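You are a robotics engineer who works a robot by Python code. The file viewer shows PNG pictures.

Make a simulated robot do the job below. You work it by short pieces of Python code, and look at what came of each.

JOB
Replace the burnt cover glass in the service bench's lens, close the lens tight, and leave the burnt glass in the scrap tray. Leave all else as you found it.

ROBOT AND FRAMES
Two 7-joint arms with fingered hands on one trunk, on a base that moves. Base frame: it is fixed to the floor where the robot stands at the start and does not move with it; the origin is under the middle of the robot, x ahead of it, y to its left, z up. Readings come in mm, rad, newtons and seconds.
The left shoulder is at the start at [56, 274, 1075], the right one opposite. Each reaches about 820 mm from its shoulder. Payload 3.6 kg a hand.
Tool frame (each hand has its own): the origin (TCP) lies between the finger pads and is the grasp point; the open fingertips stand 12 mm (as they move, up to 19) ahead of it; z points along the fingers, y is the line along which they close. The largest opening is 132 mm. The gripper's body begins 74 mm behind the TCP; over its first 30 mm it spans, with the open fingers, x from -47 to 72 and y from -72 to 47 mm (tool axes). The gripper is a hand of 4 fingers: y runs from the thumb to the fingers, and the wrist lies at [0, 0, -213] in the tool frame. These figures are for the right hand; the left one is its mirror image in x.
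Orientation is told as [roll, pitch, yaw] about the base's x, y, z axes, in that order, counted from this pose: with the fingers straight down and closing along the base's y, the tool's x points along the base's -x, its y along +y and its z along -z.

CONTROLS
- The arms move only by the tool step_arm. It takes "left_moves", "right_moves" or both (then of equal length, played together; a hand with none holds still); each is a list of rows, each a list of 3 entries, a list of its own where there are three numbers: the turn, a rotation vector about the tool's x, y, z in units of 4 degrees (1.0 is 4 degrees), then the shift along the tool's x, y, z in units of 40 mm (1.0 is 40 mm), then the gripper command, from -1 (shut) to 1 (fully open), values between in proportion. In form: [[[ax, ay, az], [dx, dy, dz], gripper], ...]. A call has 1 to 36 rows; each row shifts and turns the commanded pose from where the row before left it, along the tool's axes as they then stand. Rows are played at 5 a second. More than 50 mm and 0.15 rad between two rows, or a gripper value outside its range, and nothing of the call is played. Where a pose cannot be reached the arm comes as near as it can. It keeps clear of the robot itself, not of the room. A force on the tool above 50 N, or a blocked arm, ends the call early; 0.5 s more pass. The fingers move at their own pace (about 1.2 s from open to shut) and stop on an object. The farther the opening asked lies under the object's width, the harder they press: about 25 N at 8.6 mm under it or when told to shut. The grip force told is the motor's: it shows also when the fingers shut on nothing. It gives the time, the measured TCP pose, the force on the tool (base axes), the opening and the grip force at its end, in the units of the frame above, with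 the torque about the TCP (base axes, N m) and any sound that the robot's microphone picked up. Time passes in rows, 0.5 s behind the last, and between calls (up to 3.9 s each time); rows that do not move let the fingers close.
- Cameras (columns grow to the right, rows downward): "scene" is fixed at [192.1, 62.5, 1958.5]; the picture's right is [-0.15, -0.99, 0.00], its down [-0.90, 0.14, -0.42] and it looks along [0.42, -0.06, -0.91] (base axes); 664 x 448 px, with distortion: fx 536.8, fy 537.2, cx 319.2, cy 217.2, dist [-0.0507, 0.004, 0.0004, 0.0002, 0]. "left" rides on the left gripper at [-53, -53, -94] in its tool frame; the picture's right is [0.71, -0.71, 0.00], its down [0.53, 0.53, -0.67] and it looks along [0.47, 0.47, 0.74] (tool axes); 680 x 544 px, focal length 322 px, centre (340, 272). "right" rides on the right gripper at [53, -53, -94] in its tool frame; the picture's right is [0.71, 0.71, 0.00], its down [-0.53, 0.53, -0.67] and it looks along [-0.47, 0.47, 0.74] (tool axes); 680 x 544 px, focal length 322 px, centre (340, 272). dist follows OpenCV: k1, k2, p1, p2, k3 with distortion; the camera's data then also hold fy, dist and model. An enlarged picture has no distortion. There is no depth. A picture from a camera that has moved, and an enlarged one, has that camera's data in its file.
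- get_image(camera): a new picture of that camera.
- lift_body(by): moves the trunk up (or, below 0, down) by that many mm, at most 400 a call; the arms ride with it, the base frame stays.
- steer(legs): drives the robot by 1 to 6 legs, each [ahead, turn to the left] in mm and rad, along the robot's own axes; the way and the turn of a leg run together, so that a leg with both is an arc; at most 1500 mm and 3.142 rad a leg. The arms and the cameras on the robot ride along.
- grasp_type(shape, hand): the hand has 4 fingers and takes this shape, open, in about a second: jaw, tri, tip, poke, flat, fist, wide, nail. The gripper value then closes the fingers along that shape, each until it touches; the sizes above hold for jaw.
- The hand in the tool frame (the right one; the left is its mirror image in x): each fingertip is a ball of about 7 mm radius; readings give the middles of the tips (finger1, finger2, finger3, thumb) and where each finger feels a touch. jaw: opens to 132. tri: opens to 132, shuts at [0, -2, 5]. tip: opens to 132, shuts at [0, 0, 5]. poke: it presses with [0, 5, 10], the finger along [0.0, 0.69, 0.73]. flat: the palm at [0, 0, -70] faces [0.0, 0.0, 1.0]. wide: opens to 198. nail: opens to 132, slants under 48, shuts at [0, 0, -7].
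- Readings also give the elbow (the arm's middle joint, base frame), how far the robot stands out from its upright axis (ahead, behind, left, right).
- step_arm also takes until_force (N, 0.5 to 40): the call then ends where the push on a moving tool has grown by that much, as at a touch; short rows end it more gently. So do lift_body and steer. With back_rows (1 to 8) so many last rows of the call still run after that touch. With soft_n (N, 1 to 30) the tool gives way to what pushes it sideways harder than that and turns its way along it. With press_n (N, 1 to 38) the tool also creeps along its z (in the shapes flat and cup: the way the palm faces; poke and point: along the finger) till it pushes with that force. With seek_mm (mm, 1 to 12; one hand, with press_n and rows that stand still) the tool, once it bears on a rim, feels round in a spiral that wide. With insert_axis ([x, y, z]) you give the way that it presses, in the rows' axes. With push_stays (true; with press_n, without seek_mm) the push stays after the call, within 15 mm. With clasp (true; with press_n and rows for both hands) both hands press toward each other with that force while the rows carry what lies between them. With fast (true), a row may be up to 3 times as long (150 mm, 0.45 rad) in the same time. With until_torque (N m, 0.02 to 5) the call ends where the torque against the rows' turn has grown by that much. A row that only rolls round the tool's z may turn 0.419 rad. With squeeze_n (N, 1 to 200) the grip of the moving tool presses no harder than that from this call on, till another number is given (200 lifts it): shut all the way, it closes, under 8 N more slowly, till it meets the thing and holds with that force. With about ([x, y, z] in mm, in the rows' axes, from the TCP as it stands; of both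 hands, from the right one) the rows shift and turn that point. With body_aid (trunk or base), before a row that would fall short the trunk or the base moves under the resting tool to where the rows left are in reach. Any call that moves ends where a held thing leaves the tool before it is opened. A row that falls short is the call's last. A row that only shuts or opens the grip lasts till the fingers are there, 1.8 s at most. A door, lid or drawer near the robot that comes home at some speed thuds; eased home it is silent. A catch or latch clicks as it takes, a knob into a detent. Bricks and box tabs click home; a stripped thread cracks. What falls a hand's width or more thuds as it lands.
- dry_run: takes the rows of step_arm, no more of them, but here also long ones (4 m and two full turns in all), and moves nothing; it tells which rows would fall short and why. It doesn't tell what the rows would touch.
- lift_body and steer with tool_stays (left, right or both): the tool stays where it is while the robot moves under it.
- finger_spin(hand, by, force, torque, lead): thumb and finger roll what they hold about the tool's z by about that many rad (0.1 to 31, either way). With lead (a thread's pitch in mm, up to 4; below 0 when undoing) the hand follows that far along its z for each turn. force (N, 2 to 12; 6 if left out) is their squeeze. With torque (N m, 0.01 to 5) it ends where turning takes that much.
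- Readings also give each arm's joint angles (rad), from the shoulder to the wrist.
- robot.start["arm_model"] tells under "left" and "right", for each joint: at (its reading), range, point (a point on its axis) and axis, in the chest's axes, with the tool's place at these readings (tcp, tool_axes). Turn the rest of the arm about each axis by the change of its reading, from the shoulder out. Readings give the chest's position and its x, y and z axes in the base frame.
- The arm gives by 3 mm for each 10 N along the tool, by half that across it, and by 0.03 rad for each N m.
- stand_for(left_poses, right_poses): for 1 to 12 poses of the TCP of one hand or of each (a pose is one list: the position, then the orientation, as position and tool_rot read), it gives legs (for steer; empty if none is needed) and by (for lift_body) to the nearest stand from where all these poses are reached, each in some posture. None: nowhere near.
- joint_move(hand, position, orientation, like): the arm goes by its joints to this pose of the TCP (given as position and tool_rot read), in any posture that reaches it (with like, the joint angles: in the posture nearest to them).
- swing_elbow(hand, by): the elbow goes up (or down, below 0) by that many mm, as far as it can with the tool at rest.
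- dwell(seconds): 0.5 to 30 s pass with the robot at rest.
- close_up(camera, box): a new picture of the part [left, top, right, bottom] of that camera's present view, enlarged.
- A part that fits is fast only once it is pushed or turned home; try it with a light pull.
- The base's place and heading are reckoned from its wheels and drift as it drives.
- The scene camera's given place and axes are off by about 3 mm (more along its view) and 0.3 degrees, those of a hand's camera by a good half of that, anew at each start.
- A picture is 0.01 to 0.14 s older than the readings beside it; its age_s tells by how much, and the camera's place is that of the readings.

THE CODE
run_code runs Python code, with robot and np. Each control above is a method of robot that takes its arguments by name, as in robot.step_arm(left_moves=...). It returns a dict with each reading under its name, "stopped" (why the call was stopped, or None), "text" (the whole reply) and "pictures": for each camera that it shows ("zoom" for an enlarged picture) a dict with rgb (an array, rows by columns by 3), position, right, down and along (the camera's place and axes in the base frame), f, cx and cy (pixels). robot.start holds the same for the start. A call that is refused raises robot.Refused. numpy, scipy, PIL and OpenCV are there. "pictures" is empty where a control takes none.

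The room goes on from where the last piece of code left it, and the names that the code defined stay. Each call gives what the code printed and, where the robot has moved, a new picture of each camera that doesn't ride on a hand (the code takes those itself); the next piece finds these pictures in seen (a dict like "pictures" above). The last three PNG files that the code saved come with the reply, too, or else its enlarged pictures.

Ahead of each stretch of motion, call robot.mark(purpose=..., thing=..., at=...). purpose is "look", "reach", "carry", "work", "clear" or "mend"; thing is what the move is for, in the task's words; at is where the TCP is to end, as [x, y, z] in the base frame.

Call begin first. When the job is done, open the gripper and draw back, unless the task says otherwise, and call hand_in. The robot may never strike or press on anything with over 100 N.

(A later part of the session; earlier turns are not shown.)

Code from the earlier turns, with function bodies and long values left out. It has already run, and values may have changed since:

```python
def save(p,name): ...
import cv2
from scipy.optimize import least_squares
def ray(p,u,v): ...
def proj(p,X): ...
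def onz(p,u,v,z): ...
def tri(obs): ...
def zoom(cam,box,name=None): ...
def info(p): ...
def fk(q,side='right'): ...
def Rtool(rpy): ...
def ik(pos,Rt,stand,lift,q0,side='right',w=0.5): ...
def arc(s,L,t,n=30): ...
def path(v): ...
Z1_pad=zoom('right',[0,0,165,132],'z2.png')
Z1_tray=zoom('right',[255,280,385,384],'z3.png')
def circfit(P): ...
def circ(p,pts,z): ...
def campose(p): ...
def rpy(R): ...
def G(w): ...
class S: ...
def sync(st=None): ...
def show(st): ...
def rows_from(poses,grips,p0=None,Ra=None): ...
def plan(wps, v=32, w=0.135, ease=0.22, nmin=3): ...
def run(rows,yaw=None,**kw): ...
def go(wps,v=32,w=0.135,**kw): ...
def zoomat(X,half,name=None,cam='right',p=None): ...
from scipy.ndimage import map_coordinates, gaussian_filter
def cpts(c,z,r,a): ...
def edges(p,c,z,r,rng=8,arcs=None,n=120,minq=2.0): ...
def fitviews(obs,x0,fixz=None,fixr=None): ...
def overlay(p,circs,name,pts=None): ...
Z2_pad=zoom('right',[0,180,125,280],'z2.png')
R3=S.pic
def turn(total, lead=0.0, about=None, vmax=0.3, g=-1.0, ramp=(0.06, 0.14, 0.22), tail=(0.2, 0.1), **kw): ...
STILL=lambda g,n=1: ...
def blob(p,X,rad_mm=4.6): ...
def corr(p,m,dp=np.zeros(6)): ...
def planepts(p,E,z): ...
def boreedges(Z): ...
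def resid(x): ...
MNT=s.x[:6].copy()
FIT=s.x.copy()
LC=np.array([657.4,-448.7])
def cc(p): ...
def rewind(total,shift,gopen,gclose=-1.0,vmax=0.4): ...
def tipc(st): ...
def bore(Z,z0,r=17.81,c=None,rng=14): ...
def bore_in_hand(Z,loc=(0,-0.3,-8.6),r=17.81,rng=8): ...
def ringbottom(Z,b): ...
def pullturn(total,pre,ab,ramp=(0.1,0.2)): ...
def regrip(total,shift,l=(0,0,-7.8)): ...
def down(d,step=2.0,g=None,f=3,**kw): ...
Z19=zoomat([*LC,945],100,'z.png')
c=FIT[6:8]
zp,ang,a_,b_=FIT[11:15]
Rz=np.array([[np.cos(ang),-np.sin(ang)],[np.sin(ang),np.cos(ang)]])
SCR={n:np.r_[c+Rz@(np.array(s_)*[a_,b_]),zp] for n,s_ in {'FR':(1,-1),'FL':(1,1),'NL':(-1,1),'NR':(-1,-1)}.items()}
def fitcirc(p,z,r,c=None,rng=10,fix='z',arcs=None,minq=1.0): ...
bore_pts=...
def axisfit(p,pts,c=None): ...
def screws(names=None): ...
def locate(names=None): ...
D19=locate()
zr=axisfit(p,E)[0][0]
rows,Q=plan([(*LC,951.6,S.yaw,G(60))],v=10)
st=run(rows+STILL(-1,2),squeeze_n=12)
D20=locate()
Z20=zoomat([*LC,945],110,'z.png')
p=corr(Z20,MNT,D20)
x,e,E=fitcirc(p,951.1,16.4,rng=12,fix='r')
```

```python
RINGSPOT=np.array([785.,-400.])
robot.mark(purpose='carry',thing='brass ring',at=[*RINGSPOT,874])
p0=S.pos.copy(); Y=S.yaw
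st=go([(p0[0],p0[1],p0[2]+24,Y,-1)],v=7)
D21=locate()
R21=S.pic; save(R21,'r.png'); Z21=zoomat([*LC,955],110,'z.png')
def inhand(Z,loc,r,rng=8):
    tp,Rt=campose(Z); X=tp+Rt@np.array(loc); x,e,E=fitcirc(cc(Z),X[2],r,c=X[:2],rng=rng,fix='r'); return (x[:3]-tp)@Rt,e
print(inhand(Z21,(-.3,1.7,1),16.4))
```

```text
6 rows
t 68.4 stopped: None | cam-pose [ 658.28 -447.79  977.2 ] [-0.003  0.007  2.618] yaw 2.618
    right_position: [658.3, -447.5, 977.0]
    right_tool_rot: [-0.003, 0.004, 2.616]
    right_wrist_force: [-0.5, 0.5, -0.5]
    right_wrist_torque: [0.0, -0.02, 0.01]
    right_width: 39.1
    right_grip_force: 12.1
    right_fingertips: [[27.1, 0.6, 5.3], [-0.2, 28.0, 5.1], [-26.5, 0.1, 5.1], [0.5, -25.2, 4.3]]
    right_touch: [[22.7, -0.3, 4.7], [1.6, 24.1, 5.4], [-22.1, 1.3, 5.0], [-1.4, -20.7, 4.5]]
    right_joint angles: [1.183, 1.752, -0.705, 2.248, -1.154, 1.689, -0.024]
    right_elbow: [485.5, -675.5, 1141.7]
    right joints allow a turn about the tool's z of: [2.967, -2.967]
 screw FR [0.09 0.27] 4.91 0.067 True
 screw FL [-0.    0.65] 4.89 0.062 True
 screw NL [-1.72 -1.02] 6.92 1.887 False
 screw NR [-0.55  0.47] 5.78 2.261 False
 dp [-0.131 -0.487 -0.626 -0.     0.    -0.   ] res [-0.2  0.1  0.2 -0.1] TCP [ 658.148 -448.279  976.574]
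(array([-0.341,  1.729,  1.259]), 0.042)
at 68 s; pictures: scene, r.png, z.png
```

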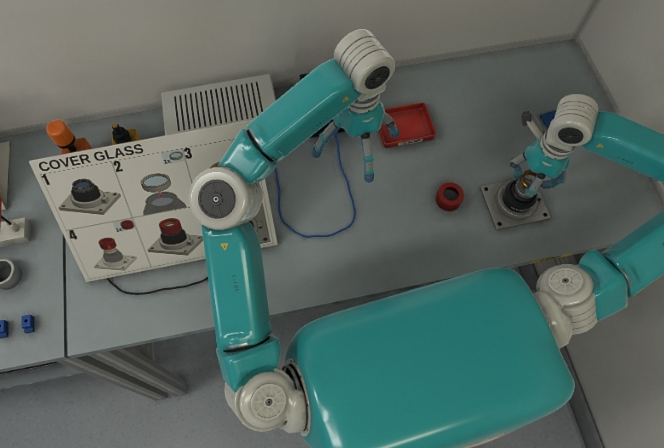

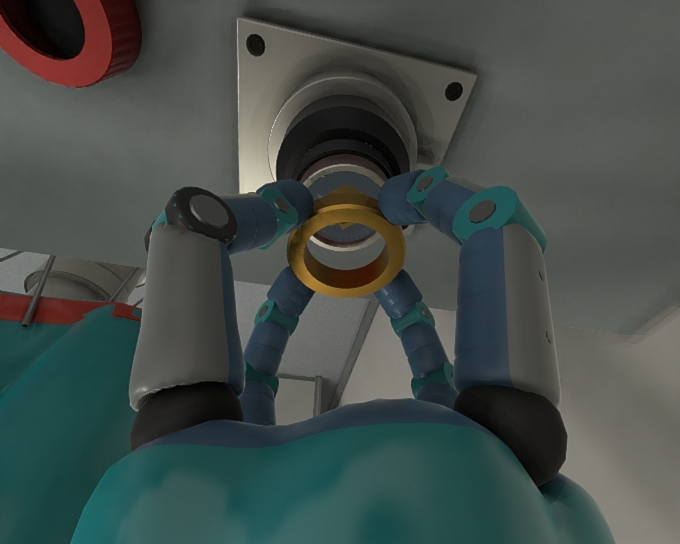

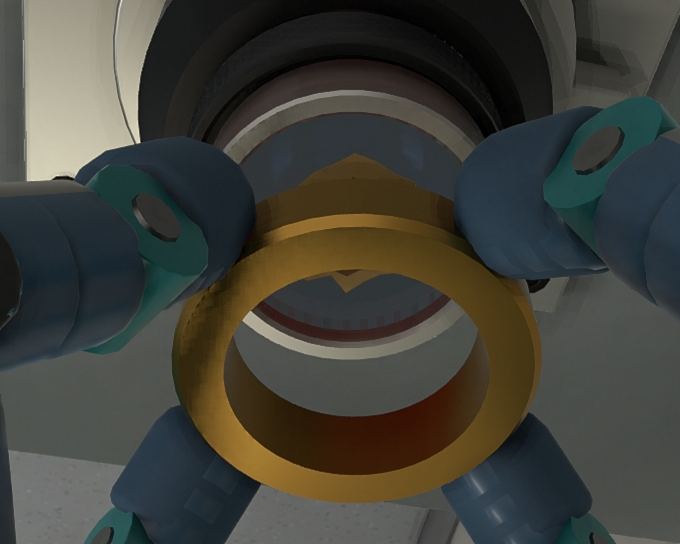

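```python
st=go([(700,-432,976,Y,-1),(772,-405,935,Y,-1),(*RINGSPOT,884,Y,-1)],v=30)
st=down(16,2,f=2.5)
R22=S.pic; save(R22,'r.png'); Z22=zoomat([*RINGSPOT,870],110,'z.png'); print(inhand(Z22,(-.3,1.7,1),16.4))
```

```text
9 rows
t 70.8 stopped: None | cam-pose [ 784.22 -401.22  883.38] [ 0.004 -0.003  2.616] yaw 2.616
    right_position: [786.2, -401.2, 882.8]
    right_tool_rot: [0.003, -0.002, 2.616]
    right_wrist_force: [0.1, 0.2, -1.4]
    right_wrist_torque: [0.0, 0.0, -0.02]
    right_width: 39.1
    right_grip_force: 12.1
    right_fingertips: [[27.1, 0.6, 5.3], [-0.2, 28.0, 5.1], [-26.5, 0.1, 5.1], [0.5, -25.2, 4.3]]
    right_touch: [[23.2, -1.8, 5.4], [1.2, 23.9, 5.5], [-22.2, 1.0, 5.1], [-1.5, -21.2, 5.0]]
    right_joint angles: [1.192, 1.286, -0.915, 1.847, -1.527, 1.679, -0.086]
    right_elbow: [597.2, -617.6, 1066.6]
    right joints allow a turn about the tool's z of: [2.967, -2.793]
t 72.8 stopped: stopped in row 8 (right hand): the force on the tool changed by as much as was asked; the commanded pose now lies on the row's line, as far along as the tool got | cam-pose [ 785.28 -401.53  872.55] [ 0.002 -0.002  2.617] yaw 2.617
    right_position: [786.6, -400.3, 872.2]
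    right_tool_rot: [0.001, -0.002, 2.616]
    right_wrist_force: [0.1, 0.0, 0.9]
    right_wrist_torque: [0.03, -0.03, 0.05]
    right_width: 39.1
    right_grip_force: 12.3
    right_fingertips: [[27.1, 0.6, 5.3], [-0.2, 28.0, 5.1], [-26.5, 0.1, 5.1], [0.5, -25.2, 4.3]]
    right_touch: [[22.6, -1.2, 4.7], [1.0, 24.3, 5.5], [-21.6, 1.8, 5.3], [-1.6, -22.9, 6.0]]
    right_joint angles: [1.175, 1.281, -0.923, 1.852, -1.545, 1.66, -0.082]
    right_elbow: [597.0, -617.1, 1061.2]
    right joints allow a turn about the tool's z of: [2.967, -2.793]
    stopped in row 8 (right hand): the force on the tool changed by as much as was asked; the commanded pose now lies on the row's line, as far along as the tool got
(array([-0.101,  1.52 ,  0.792]), 0.018)
at 73 s; pictures: scene, r.png, z.png
```

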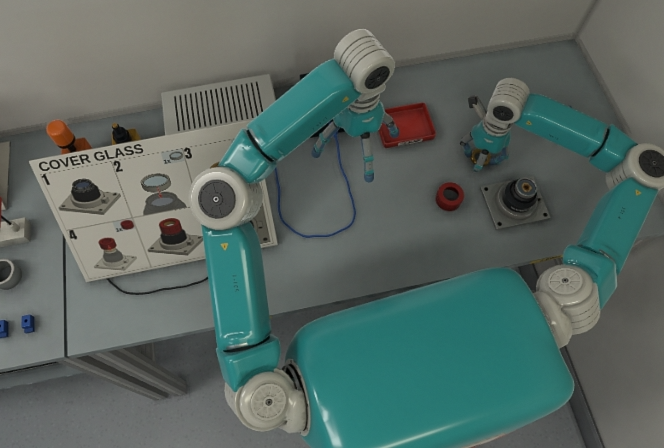

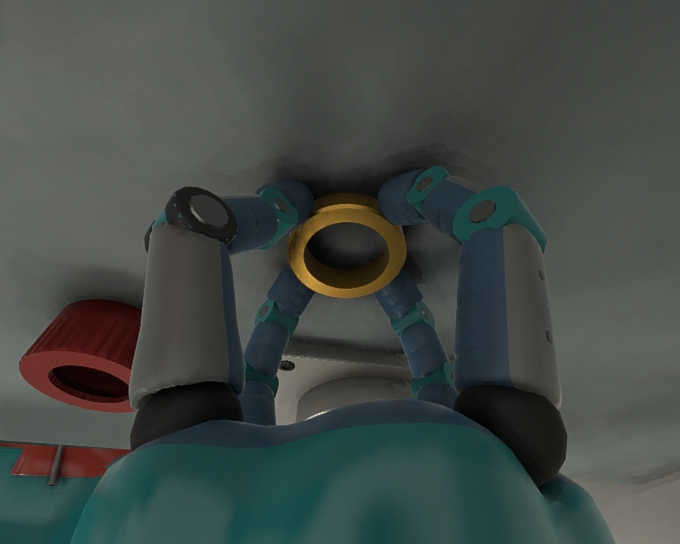

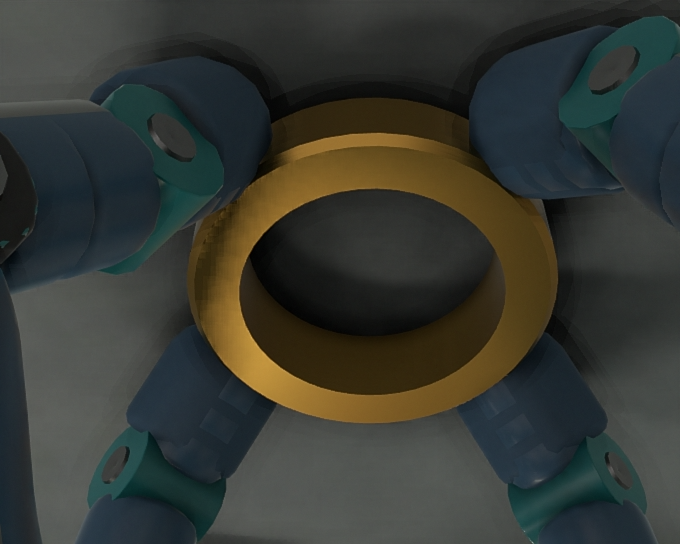

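```python
robot.mark(purpose='clear',thing='brass ring',at=[785,-401,900])
st=run([[[0,0,0],[0,0,-0.5/40],G(60)]])
Z23=zoomat([*RINGSPOT,870],110); l,e=inhand(Z23,(-.1,1.5,1.4),16.4); RINGPOS=S.pos+S.R@l; print(l,e,RINGPOS)
RINGSET=(S.pos.copy(),l)
p0=S.pos.copy()
robot.mark(purpose='reach',thing='burnt glass',at=[*LC,944])
st=go([(p0[0]-1,p0[1],897,Y,G(60)),(758,-411,955,Y,G(62)),(680,-440,975,Y,G(64)),(*LC,965,Y,G(64))],v=30)
D24=locate()
R24=S.pic; save(R24,'r.png'); Z24=zoomat([*LC,938],90,'z.png')
```

```text
t 74.3 stopped: None | cam-pose [ 784.7  -401.35  871.52] [ 0.003 -0.001  2.615] yaw 2.615
    right_position: [785.9, -401.2, 873.0]
    right_tool_rot: [0.003, -0.002, 2.616]
    right_wrist_force: [0.1, -0.3, 0.7]
    right_wrist_torque: [-0.01, 0.01, -0.03]
    right_width: 60.4
    right_grip_force: 0.0
    right_fingertips: [[38.9, -0.3, 5.7], [0.1, 37.4, 5.7], [-37.6, 0.4, 4.7], [-0.1, -36.6, 6.9]]
    right_touch: [-, -, [-36.8, -1.4, 13.5], -]
    right_joint angles: [1.175, 1.283, -0.922, 1.854, -1.543, 1.66, -0.084]
    right_elbow: [597.0, -617.1, 1061.2]
    right joints allow a turn about the tool's z of: [2.967, -2.793]
[-0.156  1.742  2.172] 0.014 [ 783.682 -402.781  869.357]
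9 rows
t 76.6 stopped: None | cam-pose [ 656.87 -448.41  965.27] [ 0.001 -0.     2.614] yaw 2.614
    right_position: [657.2, -449.7, 965.2]
    right_tool_rot: [0.001, -0.001, 2.614]
    right_wrist_force: [0.6, 0.6, 0.3]
    right_wrist_torque: [-0.04, 0.01, 0.0]
    right_width: 62.5
    right_grip_force: 0.1
    right_fingertips: [[38.4, 0.2, 5.7], [0.1, 37.8, 5.2], [-37.9, 0.1, 4.5], [-0.4, -38.1, 4.9]]
    right_joint angles: [1.147, 1.754, -0.702, 2.264, -1.169, 1.667, -0.023]
    right_elbow: [485.0, -676.5, 1143.8]
    right joints allow a turn about the tool's z of: [2.967, -2.967]
 screw FR [0.06 0.36] 4.9 0.068 True
 screw FL [0.21 0.25] 4.89 0.064 True
 screw NL [-0.05  2.11] 6.67 1.375 False
 screw NR [-0.   0.4] 4.91 0.089 True
 dp [-0.114 -0.351  0.089  0.    -0.     0.001] res [ 0.2 -0.1 -0.3  0.4  0.2 -0.5] TCP [ 656.752 -448.764  965.354]
at 77 s; pictures: scene, r.png, z.png
```

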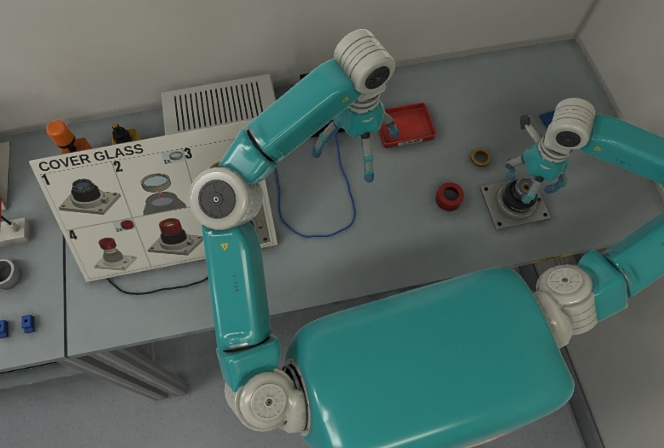

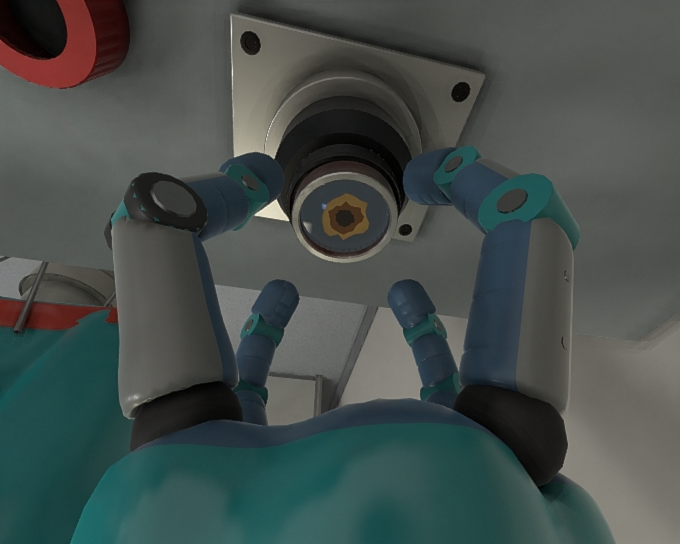

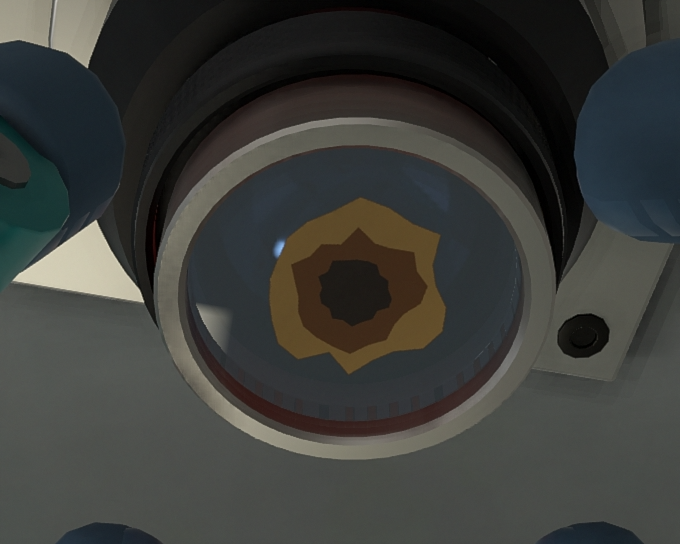

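```python
p=corr(Z24,MNT,D24)
inner_pts=[(189,275),(212,205),(275,160),(356,146),(437,162),(497,208),(522,280)]
outer_far=[(155,300),(175,368),(240,430),(355,460),(470,430),(535,368),(556,295)]
outer_near=[(356,118),(270,134),(200,183),(160,255),(440,134),(510,183),(551,255)]
inner_far=[(193,335),(235,395),(290,426),(356,437),(420,427),(475,396),(517,335)]
glass_far=[(200,325),(240,380),(295,412),(356,422),(415,413),(470,380),(510,325)]
for n,pp in dict(inner=inner_pts+inner_far,outer=outer_far+outer_near,glass=glass_far).items():
    print(n,[ (z,np.round(circ(p,pp,z)[0],2).tolist(),round(circ(p,pp,z)[1],2)) for z in (939,941,942,943)],axisfit(p,pp))
overlay(p,[(LC,942,22.8),(LC,933,22.8),(LC,933,25.5),(LC,942,19.2),(LC,939,19.2)],'z.png')
```

```text
inner [(939, [655.74, -449.75], np.float64(19.91)), (941, [657.0, -449.38], np.float64(19.58)), (942, [657.62, -449.2], np.float64(19.42)), (943, [658.25, -449.02], np.float64(19.25))] (array([942.004,  19.43 ]), np.float64(1.021806323685066))
outer [(939, [655.21, -449.93], np.float64(23.38)), (941, [656.47, -449.56], np.float64(23.0)), (942, [657.1, -449.37], np.float64(22.8)), (943, [657.73, -449.19], np.float64(22.61))] (array([942.832,  22.656]), np.float64(0.7811385108255884))
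glass [(939, [656.97, -449.53], np.float64(18.76)), (941, [658.21, -449.16], np.float64(18.45)), (942, [658.82, -448.98], np.float64(18.3)), (943, [659.44, -448.8], np.float64(18.14))] (array([940.181,  18.553]), np.float64(0.7180961876924243))
at 77 s; pictures: z.png
```

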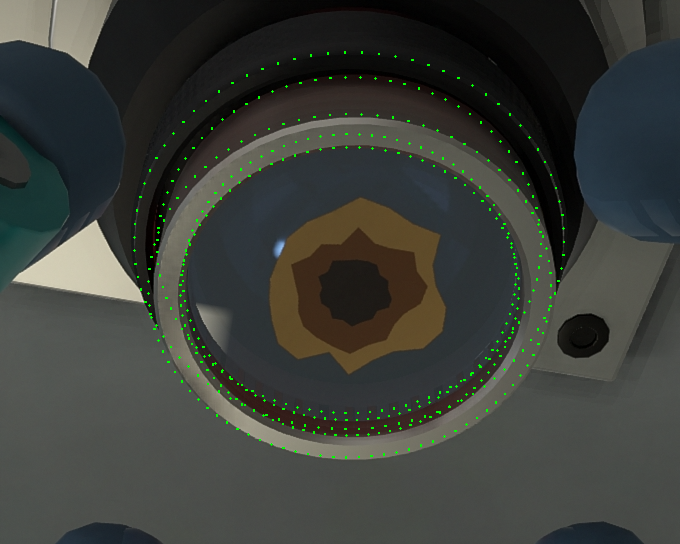

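```python
S.pos=S.pos+D24[:3]
rows,Q=plan([(657.3,-449.2,944.4,S.yaw,G(60))],v=10)
st=run(rows+STILL(-1,2),squeeze_n=12); print(tipc(st))
D25=locate()
Z25=zoomat([*LC,938],110,'z.png'); l25=inhand(Z25,(0,0,2.4),19.42,rng=10); print(l25,S.pos+D25[:3]+S.R@l25[0])
```

```text
t 79.2 stopped: None | cam-pose [ 658.28 -446.76  944.8 ] [-0.    -0.002  2.615] yaw 2.615
    right_position: [656.9, -448.0, 945.1]
    right_tool_rot: [0.001, -0.002, 2.616]
    right_wrist_force: [0.9, -0.2, 0.8]
    right_mean force: [0.56, 0.99, 1.05]
    right_wrist_torque: [0.03, -0.04, -0.01]
    right_width: 40.1
    right_grip_force: 11.8
    right_fingertips: [[26.8, -0.3, 5.0], [-0.5, 27.7, 5.5], [-26.8, -0.3, 4.6], [0.3, -24.7, 4.6]]
    right_touch: [[22.9, -0.2, 5.1], [0.0, 22.9, 4.5], [-23.5, -0.7, 5.2], [-0.2, -22.1, 5.9]]
    right_joint angles: [1.101, 1.754, -0.724, 2.286, -1.215, 1.613, -0.024]
    right_elbow: [485.8, -680.4, 1137.8]
    right joints allow a turn about the tool's z of: [2.967, -2.967]
[0.  1.5]
 screw FR [0.64 2.13] 4.91 0.071 True
 screw FL [0.82 1.77] 4.9 0.071 True
 screw NL [-1.91  5.98] 3.85 1.112 False
 screw NR [1.07 2.05] 4.8 0.651 False
 dp [-0.632 -1.908  0.549 -0.     0.     0.001] res [ 0.3 -0.4 -0.   0.5] TCP [ 657.652 -448.669  945.347]
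(array([ 0.316, -0.006,  1.841]), 0.069) [ 657.925 -448.821  943.506]
at 79 s; pictures: scene, z.png
```

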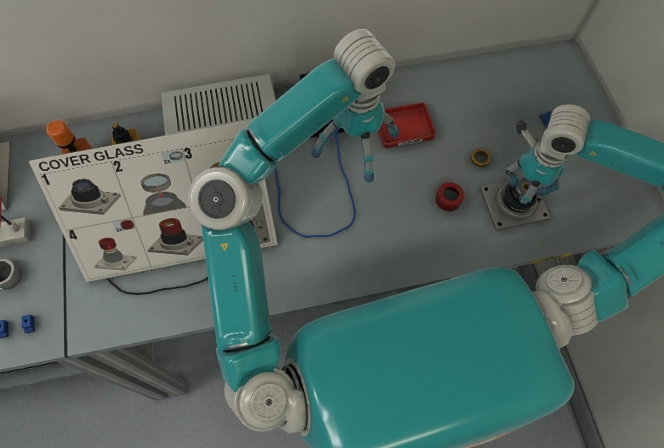

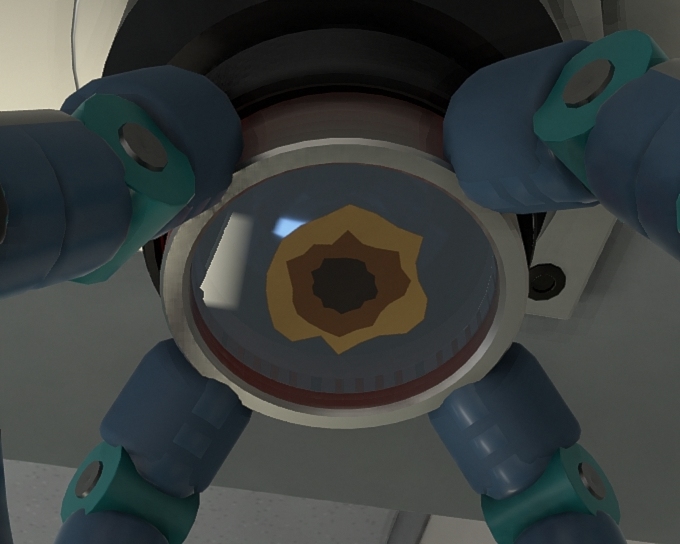

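```python
TRAY=np.array([893.,-245.])
robot.mark(purpose='carry',thing='burnt glass',at=[*TRAY,880])
p0=S.pos.copy()
st=go([(p0[0],p0[1],p0[2]+30,Y,-1)],v=7)
D26=locate()
R26=S.pic; save(R26,'r.png'); Z26=zoomat([*LC,950],110,'z.png'); l26=inhand(Z26,l25[0],19.42); print(l26)
# tray from the earlier hand views
for z in (878,880,882,884): print(z,[onz(cc(Z1_tray),*uv,z)[:2].round(1).tolist() for uv in [(314,124),(624,354),(372,470),(60,281)]])
print([onz(cc(Z1_tray),*uv,860)[:2].round(1).tolist() for uv in [(318,66),(622,290),(72,215)]])
```

```text
7 rows
t 81.1 stopped: None | cam-pose [ 657.49 -449.62  973.95] [ 0.001 -0.001  2.616] yaw 2.616
    right_position: [658.6, -449.8, 975.3]
    right_tool_rot: [0.001, -0.002, 2.616]
    right_wrist_force: [1.1, -0.2, -0.1]
    right_wrist_torque: [-0.03, 0.0, 0.01]
    right_width: 39.6
    right_grip_force: 12.1
    right_fingertips: [[26.1, -0.1, 5.2], [-0.5, 27.7, 5.5], [-26.8, -0.3, 4.6], [0.3, -24.7, 4.6]]
    right_touch: [[22.7, -0.3, 4.7], [0.0, 23.7, 5.2], [-23.5, -0.1, 5.6], [0.0, -22.3, 4.4]]
    right_joint angles: [1.159, 1.749, -0.684, 2.244, -1.152, 1.696, -0.026]
    right_elbow: [486.2, -679.0, 1141.4]
    right joints allow a turn about the tool's z of: [2.967, -2.967]
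 screw FR [-0.08  0.18] 4.88 0.066 True
 screw FL [-0.04 -0.24] 4.87 0.061 True
 screw NL [-2.1  -0.97] 6.78 1.781 False
 screw NR [2.37 0.07] 6.75 0.906 False
 dp [ 0.159  0.091  0.688  0.    -0.     0.   ] res [ 0.2  0.  -0.2  0. ] TCP [ 657.647 -449.525  974.635]
(array([ 0.295, -0.1  ,  1.488]), 0.079)
878 [[856.4, -306.6], [848.3, -182.4], [941.3, -178.3], [949.5, -300.3]]
880 [[854.9, -308.2], [846.8, -184.9], [939.2, -180.9], [947.3, -301.9]]
882 [[853.4, -309.8], [845.4, -187.4], [937.1, -183.4], [945.1, -303.6]]
884 [[851.9, -311.4], [844.0, -189.9], [935.0, -185.9], [943.0, -305.2]]
[[855.4, -307.8], [844.7, -186.2], [945.4, -304.0]]
at 81 s; pictures: scene, r.png, z.png
```

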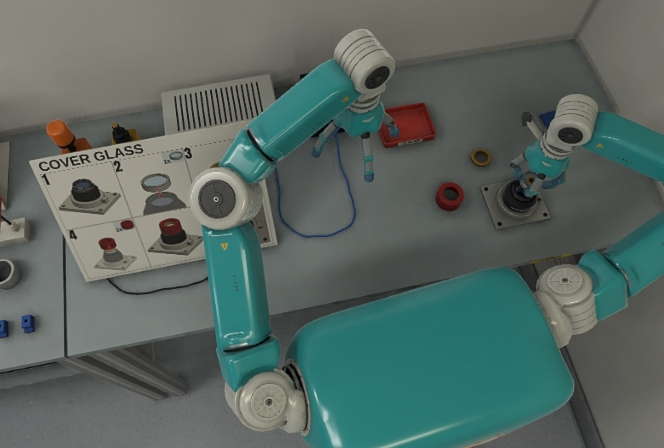

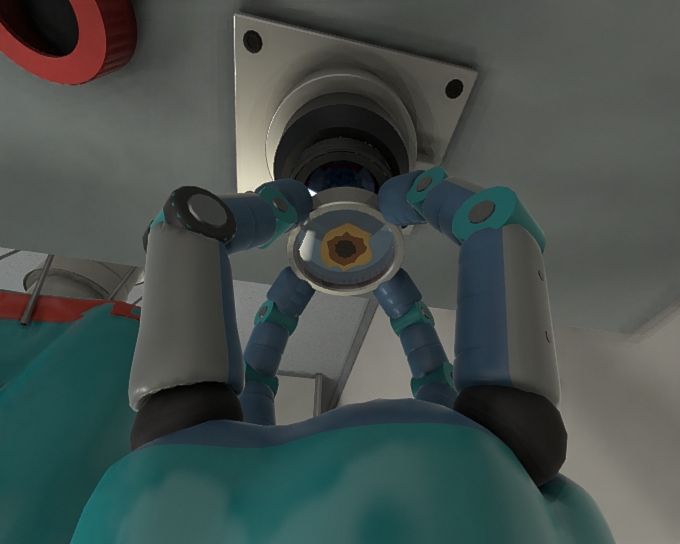

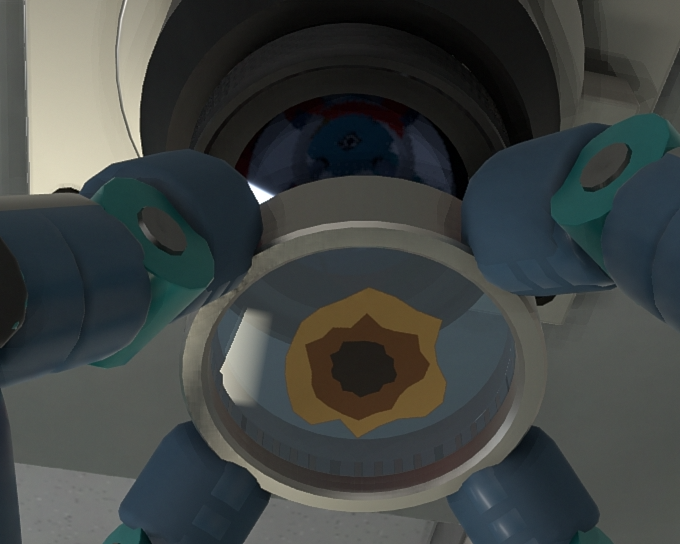

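```python
p=cc(Z26); tp,Rt=campose(Z26); X=tp+Rt@l26[0]
def zof(p,uv,c,r,z0): return least_squares(lambda x:np.linalg.norm(planepts(p,np.array([uv],float),x[0])[:,:2]-c,axis=1)-r,[z0]).x[0]
print('cell height',zof(p,(363,222),X[:2],22.8,X[2])-zof(p,(363,176),X[:2],22.8,X[2]-12), zof(p,(363,222),X[:2],22.8,X[2])-X[2])
TRAY=np.array([897.,-244.]); YT=2.42
robot.mark(purpose='carry',thing='burnt glass',at=[*TRAY,876])
rows,Q=plan([(720,-395,976,2.57,-1),(865,-272,945,2.45,-1),(*TRAY,900,YT,-1)],v=36)
print(robot.dry_run(right_moves=rows+[[[0,0,0],[0,0,.65],-1]])['text'])
st=run(rows,yaw=YT)
R27=S.pic; save(R27,'r.png')
```

```text
cell height 10.404388484863944 0.598397784828876
every row is in reach
right fingertips at the last pose, as now bent (base frame): [[917.0, -259.0, 871.0], [880.0, -263.0, 871.0], [877.0, -224.0, 871.0], [914.0, -223.0, 871.0]]
t 84.0 stopped: None | cam-pose [ 896.36 -243.27  902.78] [-0.002  0.006  2.424] yaw 2.424
    right_position: [897.0, -242.7, 902.2]
    right_tool_rot: [-0.004, 0.006, 2.423]
    right_wrist_force: [0.0, -0.8, -0.9]
    right_wrist_torque: [-0.02, -0.01, -0.01]
    right_width: 39.9
    right_grip_force: 12.4
    right_fingertips: [[26.1, -0.1, 5.2], [0.3, 27.6, 5.0], [-26.8, -0.3, 4.6], [0.3, -24.7, 4.6]]
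    right_touch: [[22.7, -0.1, 5.2], [-0.4, 23.7, 4.7], [-22.9, 0.4, 4.8], [-0.4, -20.9, 4.7]]
    right_joint angles: [1.566, 0.714, -1.147, 1.131, -1.587, 1.688, 0.023]
    right_elbow: [687.5, -445.1, 1083.1]
    right joints allow a turn about the tool's z of: [2.967, -2.967]
at 84 s; pictures: scene, r.png
```

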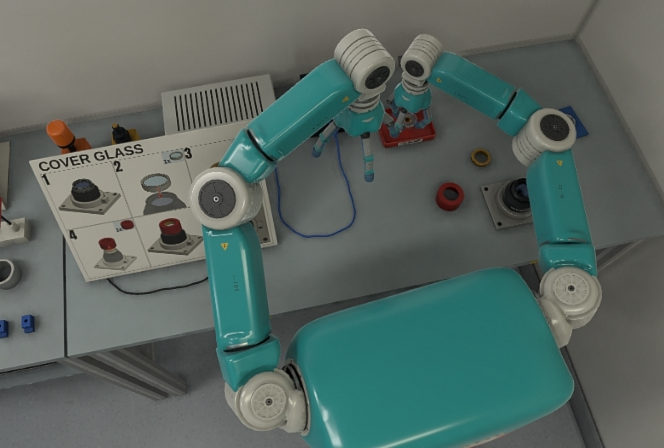

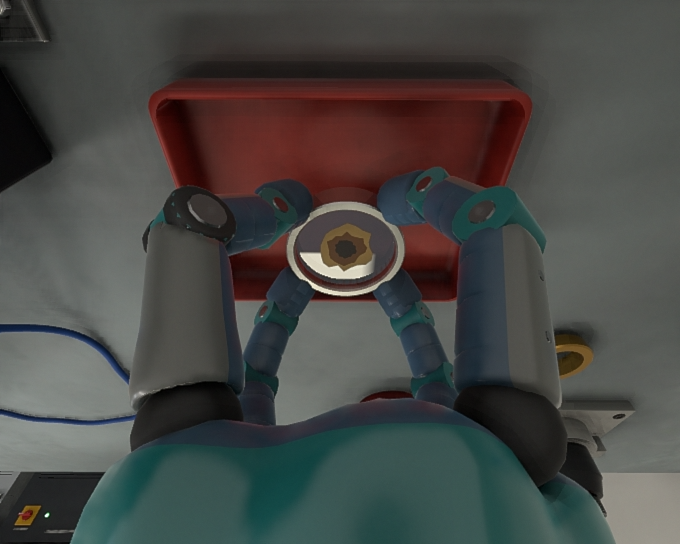

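```python
rows=[[[0,0,0],[0,0,d/40],-1.0] for d in (5,5,5,4,3,2,2,2,2,2)]
st=run(rows,until_force=2.5)
R28=S.pic; save(R28,'r.png'); Z28=zoomat([*TRAY,870],110,'z.png'); print(inhand(Z28,l26[0],19.42))
```

```text
t 86.4 stopped: stopped in row 9 (right hand): the force on the tool changed by as much as was asked; the commanded pose now lies on the row's line, as far along as the tool got | cam-pose [ 896.77 -241.16  875.66] [-0.004  0.004  2.424] yaw 2.424
    right_position: [897.4, -240.9, 877.9]
    right_tool_rot: [-0.006, 0.006, 2.425]
    right_wrist_force: [0.4, -0.4, 0.2]
    right_wrist_torque: [0.02, 0.0, 0.01]
    right_width: 40.0
    right_grip_force: 12.5
    right_fingertips: [[27.3, 0.2, 4.5], [0.3, 27.6, 5.0], [-25.6, -0.2, 4.9], [0.3, -24.7, 4.6]]
    right_touch: [[23.1, -0.3, 4.6], [0.2, 23.7, 4.8], [-21.9, -0.7, 5.1], [-0.5, -21.4, 4.5]]
    right_joint angles: [1.527, 0.703, -1.161, 1.138, -1.607, 1.646, 0.026]
    right_elbow: [690.3, -442.6, 1068.7]
    right joints allow a turn about the tool's z of: [2.967, -2.967]
    stopped in row 9 (right hand): the force on the tool changed by as much as was asked; the commanded pose now lies on the row's line, as far along as the tool got
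(array([ 1.722, -0.685, -0.816]), 0.019)
at 86 s; pictures: scene, r.png, z.png
```

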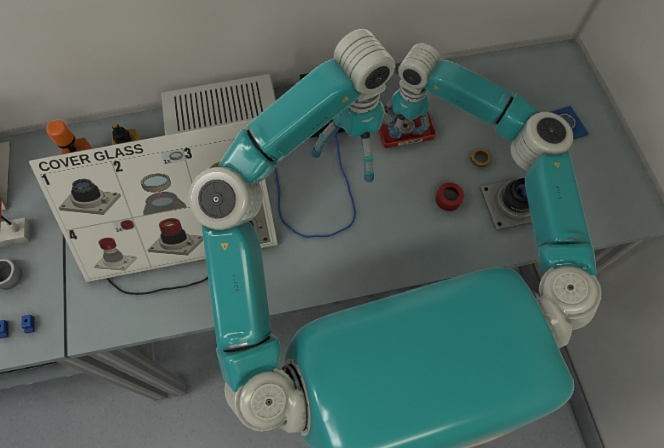

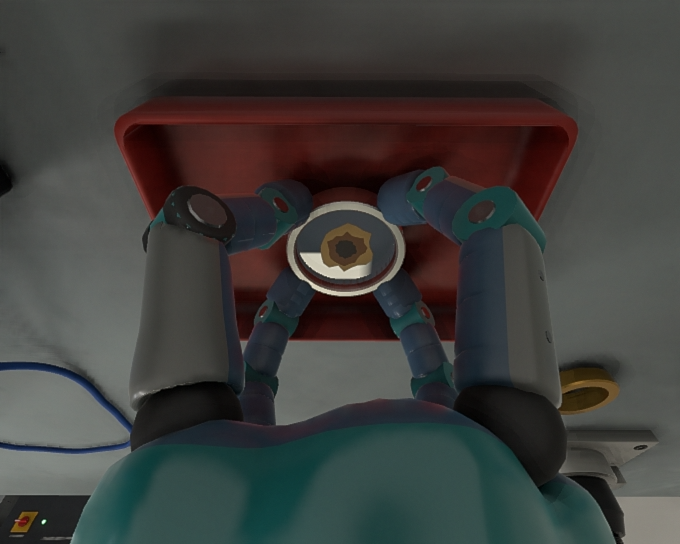

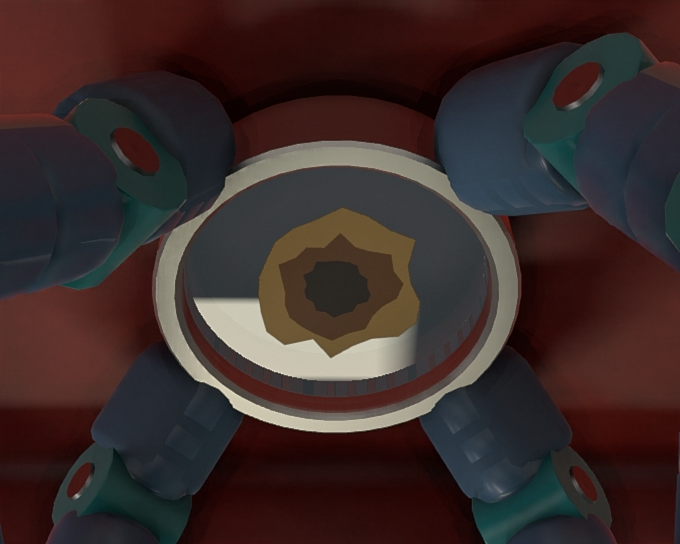

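```python
o1=[(20,12),(100,40),(180,100),(235,175),(259,250),(248,305),(200,334),(130,323),(60,280),(0,222)]
o2=[(0,223),(70,229),(150,257),(230,310),(285,380),(299,420),(275,460),(215,471),(130,455),(50,418),(0,388)]
for z in (870,872,874,876): print(z,circ(cc(Z1_pad),o1,z),circ(cc(Z2_pad),o2,z))
print(tri([(cc(Z1_pad),357,530),(cc(R3),72,311)]))
```

```text
870 (array([ 851.461, -637.944]), np.float64(23.182749104135038), np.float64(0.14041050446067377)) (array([ 854.591, -639.329]), np.float64(23.381864108299105), np.float64(0.34476891724831976))
872 (array([ 850.044, -637.16 ]), np.float64(23.019204413213682), np.float64(0.13941996652015234)) (array([ 852.095, -637.861]), np.float64(23.161482689058094), np.float64(0.3415193618257915))
874 (array([ 848.627, -636.376]), np.float64(22.85565972226881), np.float64(0.1384294285796332)) (array([ 849.6  , -636.392]), np.float64(22.94110126979243), np.float64(0.33826980640323334))
876 (array([ 847.21 , -635.592]), np.float64(22.69211503137558), np.float64(0.13743889063915807)) (array([ 847.104, -634.923]), np.float64(22.72071985055904), np.float64(0.33502025098059995))
(array([ 885.509, -584.798,  858.618]), [1.06, 1.06])
at 86 s; pictures: none, as the robot has not moved
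```

```python
robot.mark(purpose='clear',thing='burnt glass',at=[897,-242,905])
st=run([[[0,0,0],[0,0,-0.7/40],G(55)]])
Z29=zoomat([*TRAY,870],110,'z0.png'); print(inhand(Z29,(0.3,0,2.5),19.42))
p0=S.pos.copy(); NG=np.array([848.,-636.]); Y=2.617
robot.mark(purpose='reach',thing='new cover glass',at=[*NG,876])
rows,Q=plan([(p0[0],p0[1]-1,903,YT,G(55)),(890,-300,932,2.45,G(60)),(856,-590,925,2.6,G(68)),(*NG,898,Y,G(68))],v=42)
st=run(rows,yaw=Y)
R30=S.pic; save(R30,'r.png'); Z30=zoomat([*NG,870],90,'z.png')
```

```text
t 87.5 stopped: None | cam-pose [ 898.11 -240.89  877.96] [-0.007  0.005  2.423] yaw 2.423
    right_position: [897.9, -243.6, 877.4]
    right_tool_rot: [-0.006, 0.006, 2.425]
    right_wrist_force: [0.1, 0.6, -0.4]
    right_wrist_torque: [0.0, -0.02, -0.01]
    right_width: 53.8
    right_grip_force: 0.0
    right_fingertips: [[34.0, 0.2, 4.8], [-0.1, 33.7, 5.6], [-33.7, -0.3, 5.3], [0.4, -33.9, 5.2]]
    right_joint angles: [1.527, 0.705, -1.161, 1.136, -1.607, 1.648, 0.023]
    right_elbow: [690.3, -442.6, 1068.7]
    right joints allow a turn about the tool's z of: [2.967, -2.967]
(array([ 1.541, -0.786, -0.378]), 0.015)
t 90.6 stopped: None | cam-pose [ 848.05 -637.16  897.45] [ 0.003 -0.008  2.619] yaw 2.618
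    right_position: [847.8, -636.5, 899.2]
    right_tool_rot: [0.0, -0.008, 2.617]
    right_wrist_force: [-0.6, 0.0, -1.1]
    right_wrist_torque: [-0.03, -0.01, -0.02]
    right_width: 66.4
    right_grip_force: 0.0
    right_fingertips: [[39.9, -0.1, 5.0], [-0.4, 40.3, 5.1], [-40.2, -0.5, 4.6], [0.1, -39.8, 4.8]]
    right_joint angles: [1.211, 1.47, -1.044, 1.178, -1.468, 1.63, -0.911]
    right_elbow: [560.1, -647.6, 1092.4]
    right joints allow a turn about the tool's z of: [3.84, -2.094]
at 91 s; pictures: scene, z0.png, r.png, z.png
```

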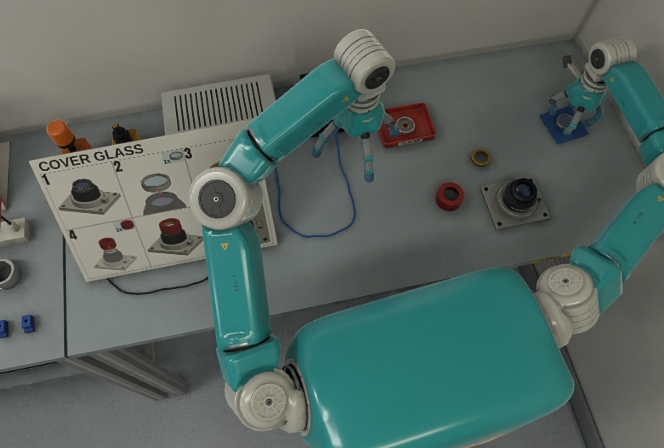

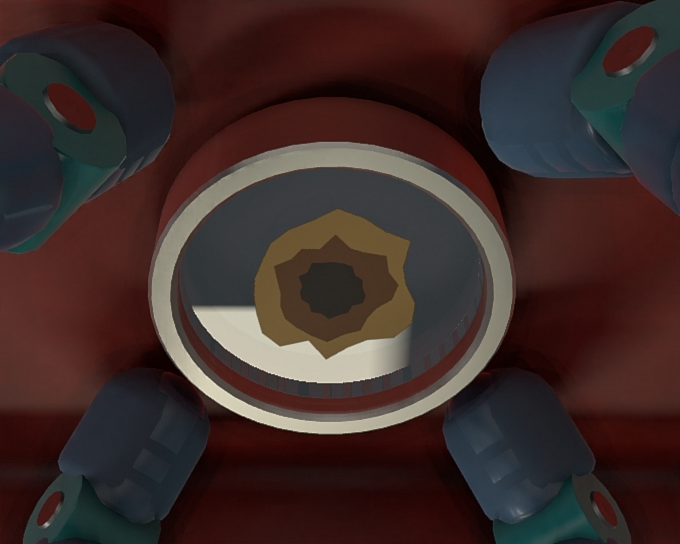

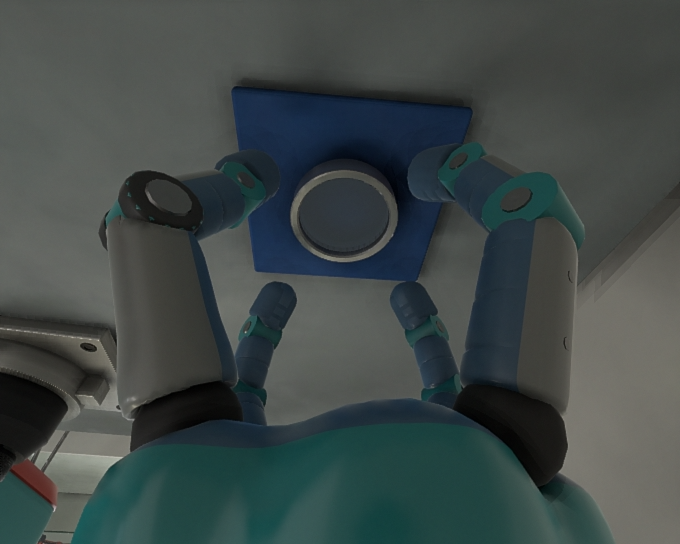

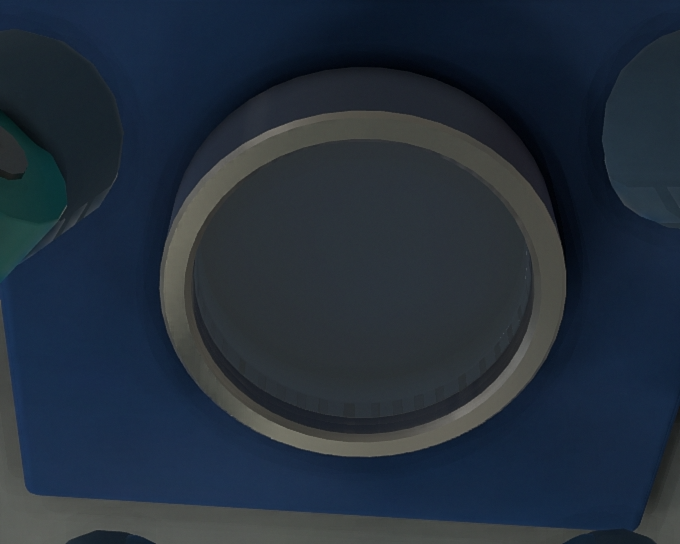

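```python
def cellfit(Z,d,c,z,rng=8):
    p=corr(Z,MNT,d); x,e,E=fitcirc(p,z,22.8,c=c,rng=rng,fix='r'); tp,Rt=campose(Z); return x,e,(x[:3]-tp-d[:3])@Rt,p,E
o=[(160,290),(178,205),(240,143),(300,119),(363,111),(430,119),(490,145),(548,207),(566,280),(545,365),(470,433),(363,457),(255,432),(182,365)]
p=cc(Z30)
s=least_squares(lambda x:np.linalg.norm(planepts(p,np.array(o,float),x[2])[:,:2]-x[:2],axis=1)-22.8,[*NG,874]); print(s.x)
x,e,l,p,E=cellfit(Z30,np.zeros(6),s.x[:2],s.x[2],4); print(x,e,l)
print('height',x[2]-zof(p,(363,67),x[:2],22.8,862))
overlay(p,[(x[:2],x[2],22.8)],'z.png',E)
print('old in seat',cellfit(Z24,D24,[657.2,-449.35],942,4)[:3])
print('old in hand',cellfit(Z25,D25,[657.5,-448.9],942.3,8)[:3])
NGX=x
zoom('scene',[485,165,555,218],'zs.png');
```

```text
[ 849.98  -636.856  876.019]
[ 849.495 -636.902  875.159   22.8  ] 0.021 [ 1.299 -1.002 22.284]
height 10.426188329629895
old in seat (array([ 657.252, -449.298,  941.948,   22.8  ]), 0.036, array([ 0.706,  0.186, 23.406]))
old in hand (array([ 657.453, -449.315,  943.112,   22.8  ]), 0.057, array([0.157, 0.658, 2.235]))
at 91 s; pictures: z.png, zs.png
```

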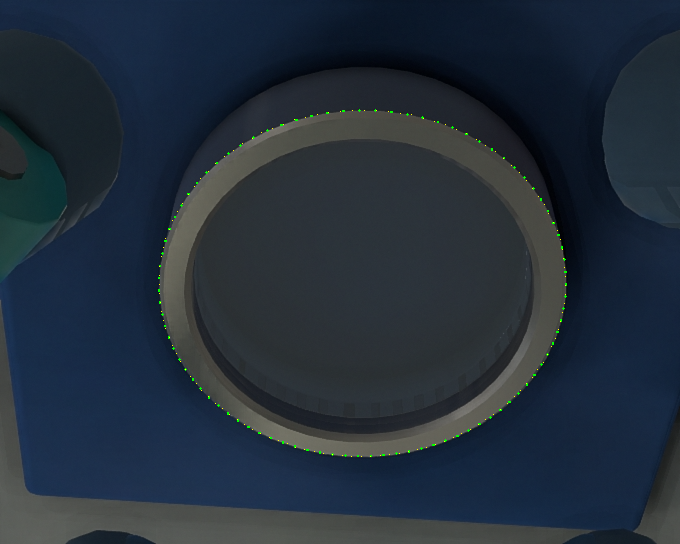

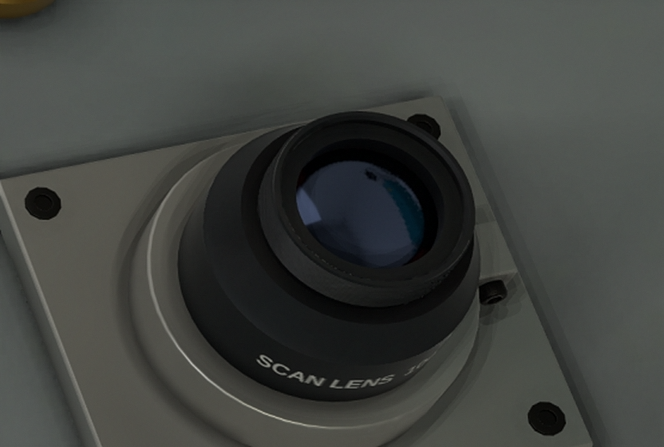

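```python
rows,Q=plan([(NGX[0],NGX[1],NGX[2]+2.8,Y,G(57))],v=9)
st=run(rows)
Z31=zoomat([*NG,870],110,'z.png'); tp,Rt=campose(Z31); X=tp+Rt@[0,0,2.8]
x,e,l,p,E=cellfit(Z31,np.zeros(6),X[:2],X[2],10); print(x,e,l); overlay(p,[(x[:2],x[2],22.8)],'z.png',E)
```

```text
t 92.0 stopped: None | cam-pose [ 847.89 -636.65  877.  ] [-0.002  0.     2.618] yaw 2.618
    right_position: [849.5, -637.9, 877.5]
    right_tool_rot: [-0.001, 0.0, 2.617]
    right_wrist_force: [-0.6, 0.2, 0.7]
    right_wrist_torque: [0.02, 0.0, -0.02]
    right_width: 56.8
    right_grip_force: 0.1
    right_fingertips: [[34.6, -0.2, 3.8], [-0.2, 34.5, 5.3], [-35.3, 0.5, 5.3], [0.1, -36.1, 6.0]]
    right_joint angles: [1.169, 1.466, -1.047, 1.192, -1.47, 1.576, -0.904]
    right_elbow: [558.3, -649.0, 1088.9]
    right joints allow a turn about the tool's z of: [3.84, -2.094]
[ 848.388 -636.133  874.691   22.8  ] 0.025 [ 0.166 -0.694  2.309]
at 92 s; pictures: scene, z.png
```

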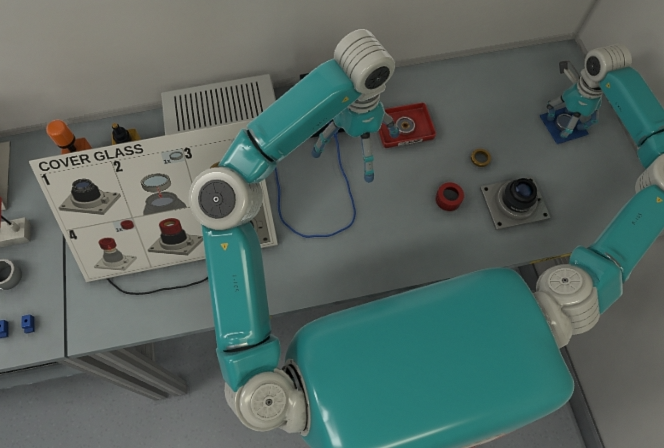

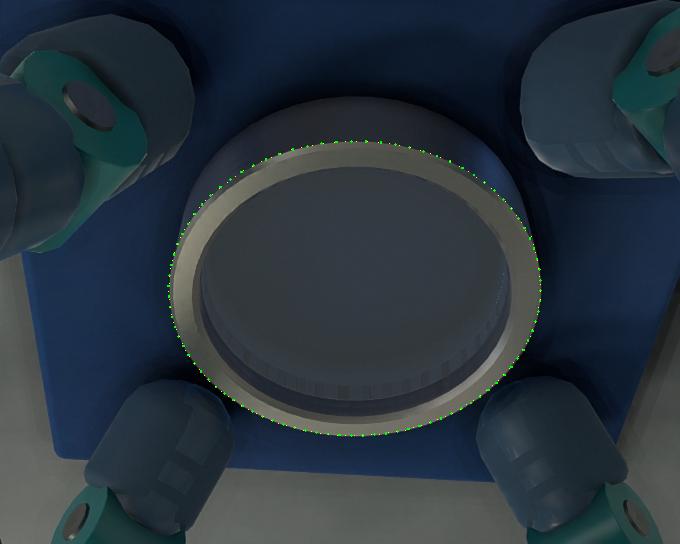

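```python
st=run(STILL(-1,2),squeeze_n=12)
Z32=zoomat([*NG,870],110); tp,Rt=campose(Z32); X=tp+Rt@[0,0,2.3]
x,e,l32,p,E=cellfit(Z32,np.zeros(6),X[:2],X[2],10); print(e,l32,tipc(st))
if 37<st['right_width']<44 and abs(l32[2]-2.3)<1.5:
    robot.mark(purpose='carry',thing='new cover glass',at=[*LC,944])
    p0=S.pos.copy()
    st=go([(p0[0]-1,p0[1]+1,897,Y,-1),(805,-594,955,Y,-1),(685,-476,972,Y,-1),(*LC,958,Y,-1)],v=34)
    D33=locate(['FR','FL','NR'])
    R33=S.pic; save(R33,'r.png'); Z33=zoomat([*LC,945],110,'z.png'); tp,Rt=campose(Z33); X=tp+D33[:3]+Rt@l32
    x,e,l33,p,E=cellfit(Z33,D33,X[:2],X[2],6); print(x,e,l33)
```

```text
t 93.5 stopped: None | cam-pose [ 847.97 -636.65  876.72] [-0.002 -0.     2.618] yaw 2.618
    right_position: [849.5, -637.9, 877.2]
    right_tool_rot: [-0.001, 0.0, 2.617]
    right_wrist_force: [0.4, -0.1, 0.9]
    right_mean force: [-0.02, -0.12, 0.13]
    right_wrist_torque: [0.01, 0.03, 0.0]
    right_width: 39.8
    right_grip_force: 11.9
    right_fingertips: [[26.3, -0.5, 5.7], [0.3, 27.8, 5.2], [-26.7, -0.5, 4.2], [-0.4, -25.8, 5.2]]
    right_touch: [[23.9, -0.1, 5.8], [-0.1, 24.4, 5.0], [-23.0, -0.6, 4.6], [0.3, -22.2, 5.8]]
    right_joint angles: [1.169, 1.464, -1.047, 1.192, -1.47, 1.576, -0.904]
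    right_elbow: [558.3, -649.0, 1088.9]
    right joints allow a turn about the tool's z of: [3.84, -2.094]
0.043 [0.211 0.778 1.698] [-0.2  1. ]
12 rows
t 96.3 stopped: None | cam-pose [ 658.18 -448.58  957.47] [0.002 0.006 2.616] yaw 2.616
    right_position: [659.3, -447.7, 959.0]
    right_tool_rot: [0.002, 0.004, 2.616]
    right_wrist_force: [0.3, 0.6, -0.4]
    right_wrist_torque: [-0.02, -0.02, 0.02]
    right_width: 39.2
    right_grip_force: 12.2
    right_fingertips: [[26.3, -0.5, 5.7], [0.3, 27.8, 5.2], [-26.7, -0.5, 4.2], [-0.4, -25.8, 5.2]]
    right_touch: [[23.0, 0.4, 4.9], [-0.4, 24.1, 5.5], [-22.2, 0.0, 5.3], [0.4, -22.0, 5.0]]
    right_joint angles: [1.257, 1.775, -0.855, 2.281, -1.187, 1.616, -0.033]
    right_elbow: [481.5, -677.5, 1146.9]
    right joints allow a turn about the tool's z of: [2.967, -2.967]
 screw FR [0.36 0.2 ] 4.9 0.07 True
 screw FL [0.6  0.01] 4.89 0.068 True
 screw NR [ 0.98 -0.68] 4.15 0.904 False
 dp [-0.42  -0.136  0.314  0.     0.     0.001] res [ 0.2 -0.6 -0.2  0.6] TCP [ 657.757 -448.711  957.782]
[ 657.324 -449.755  955.687   22.8  ] 0.088 [0.137 1.116 2.098]
at 96 s; pictures: scene, r.png, z.png
```

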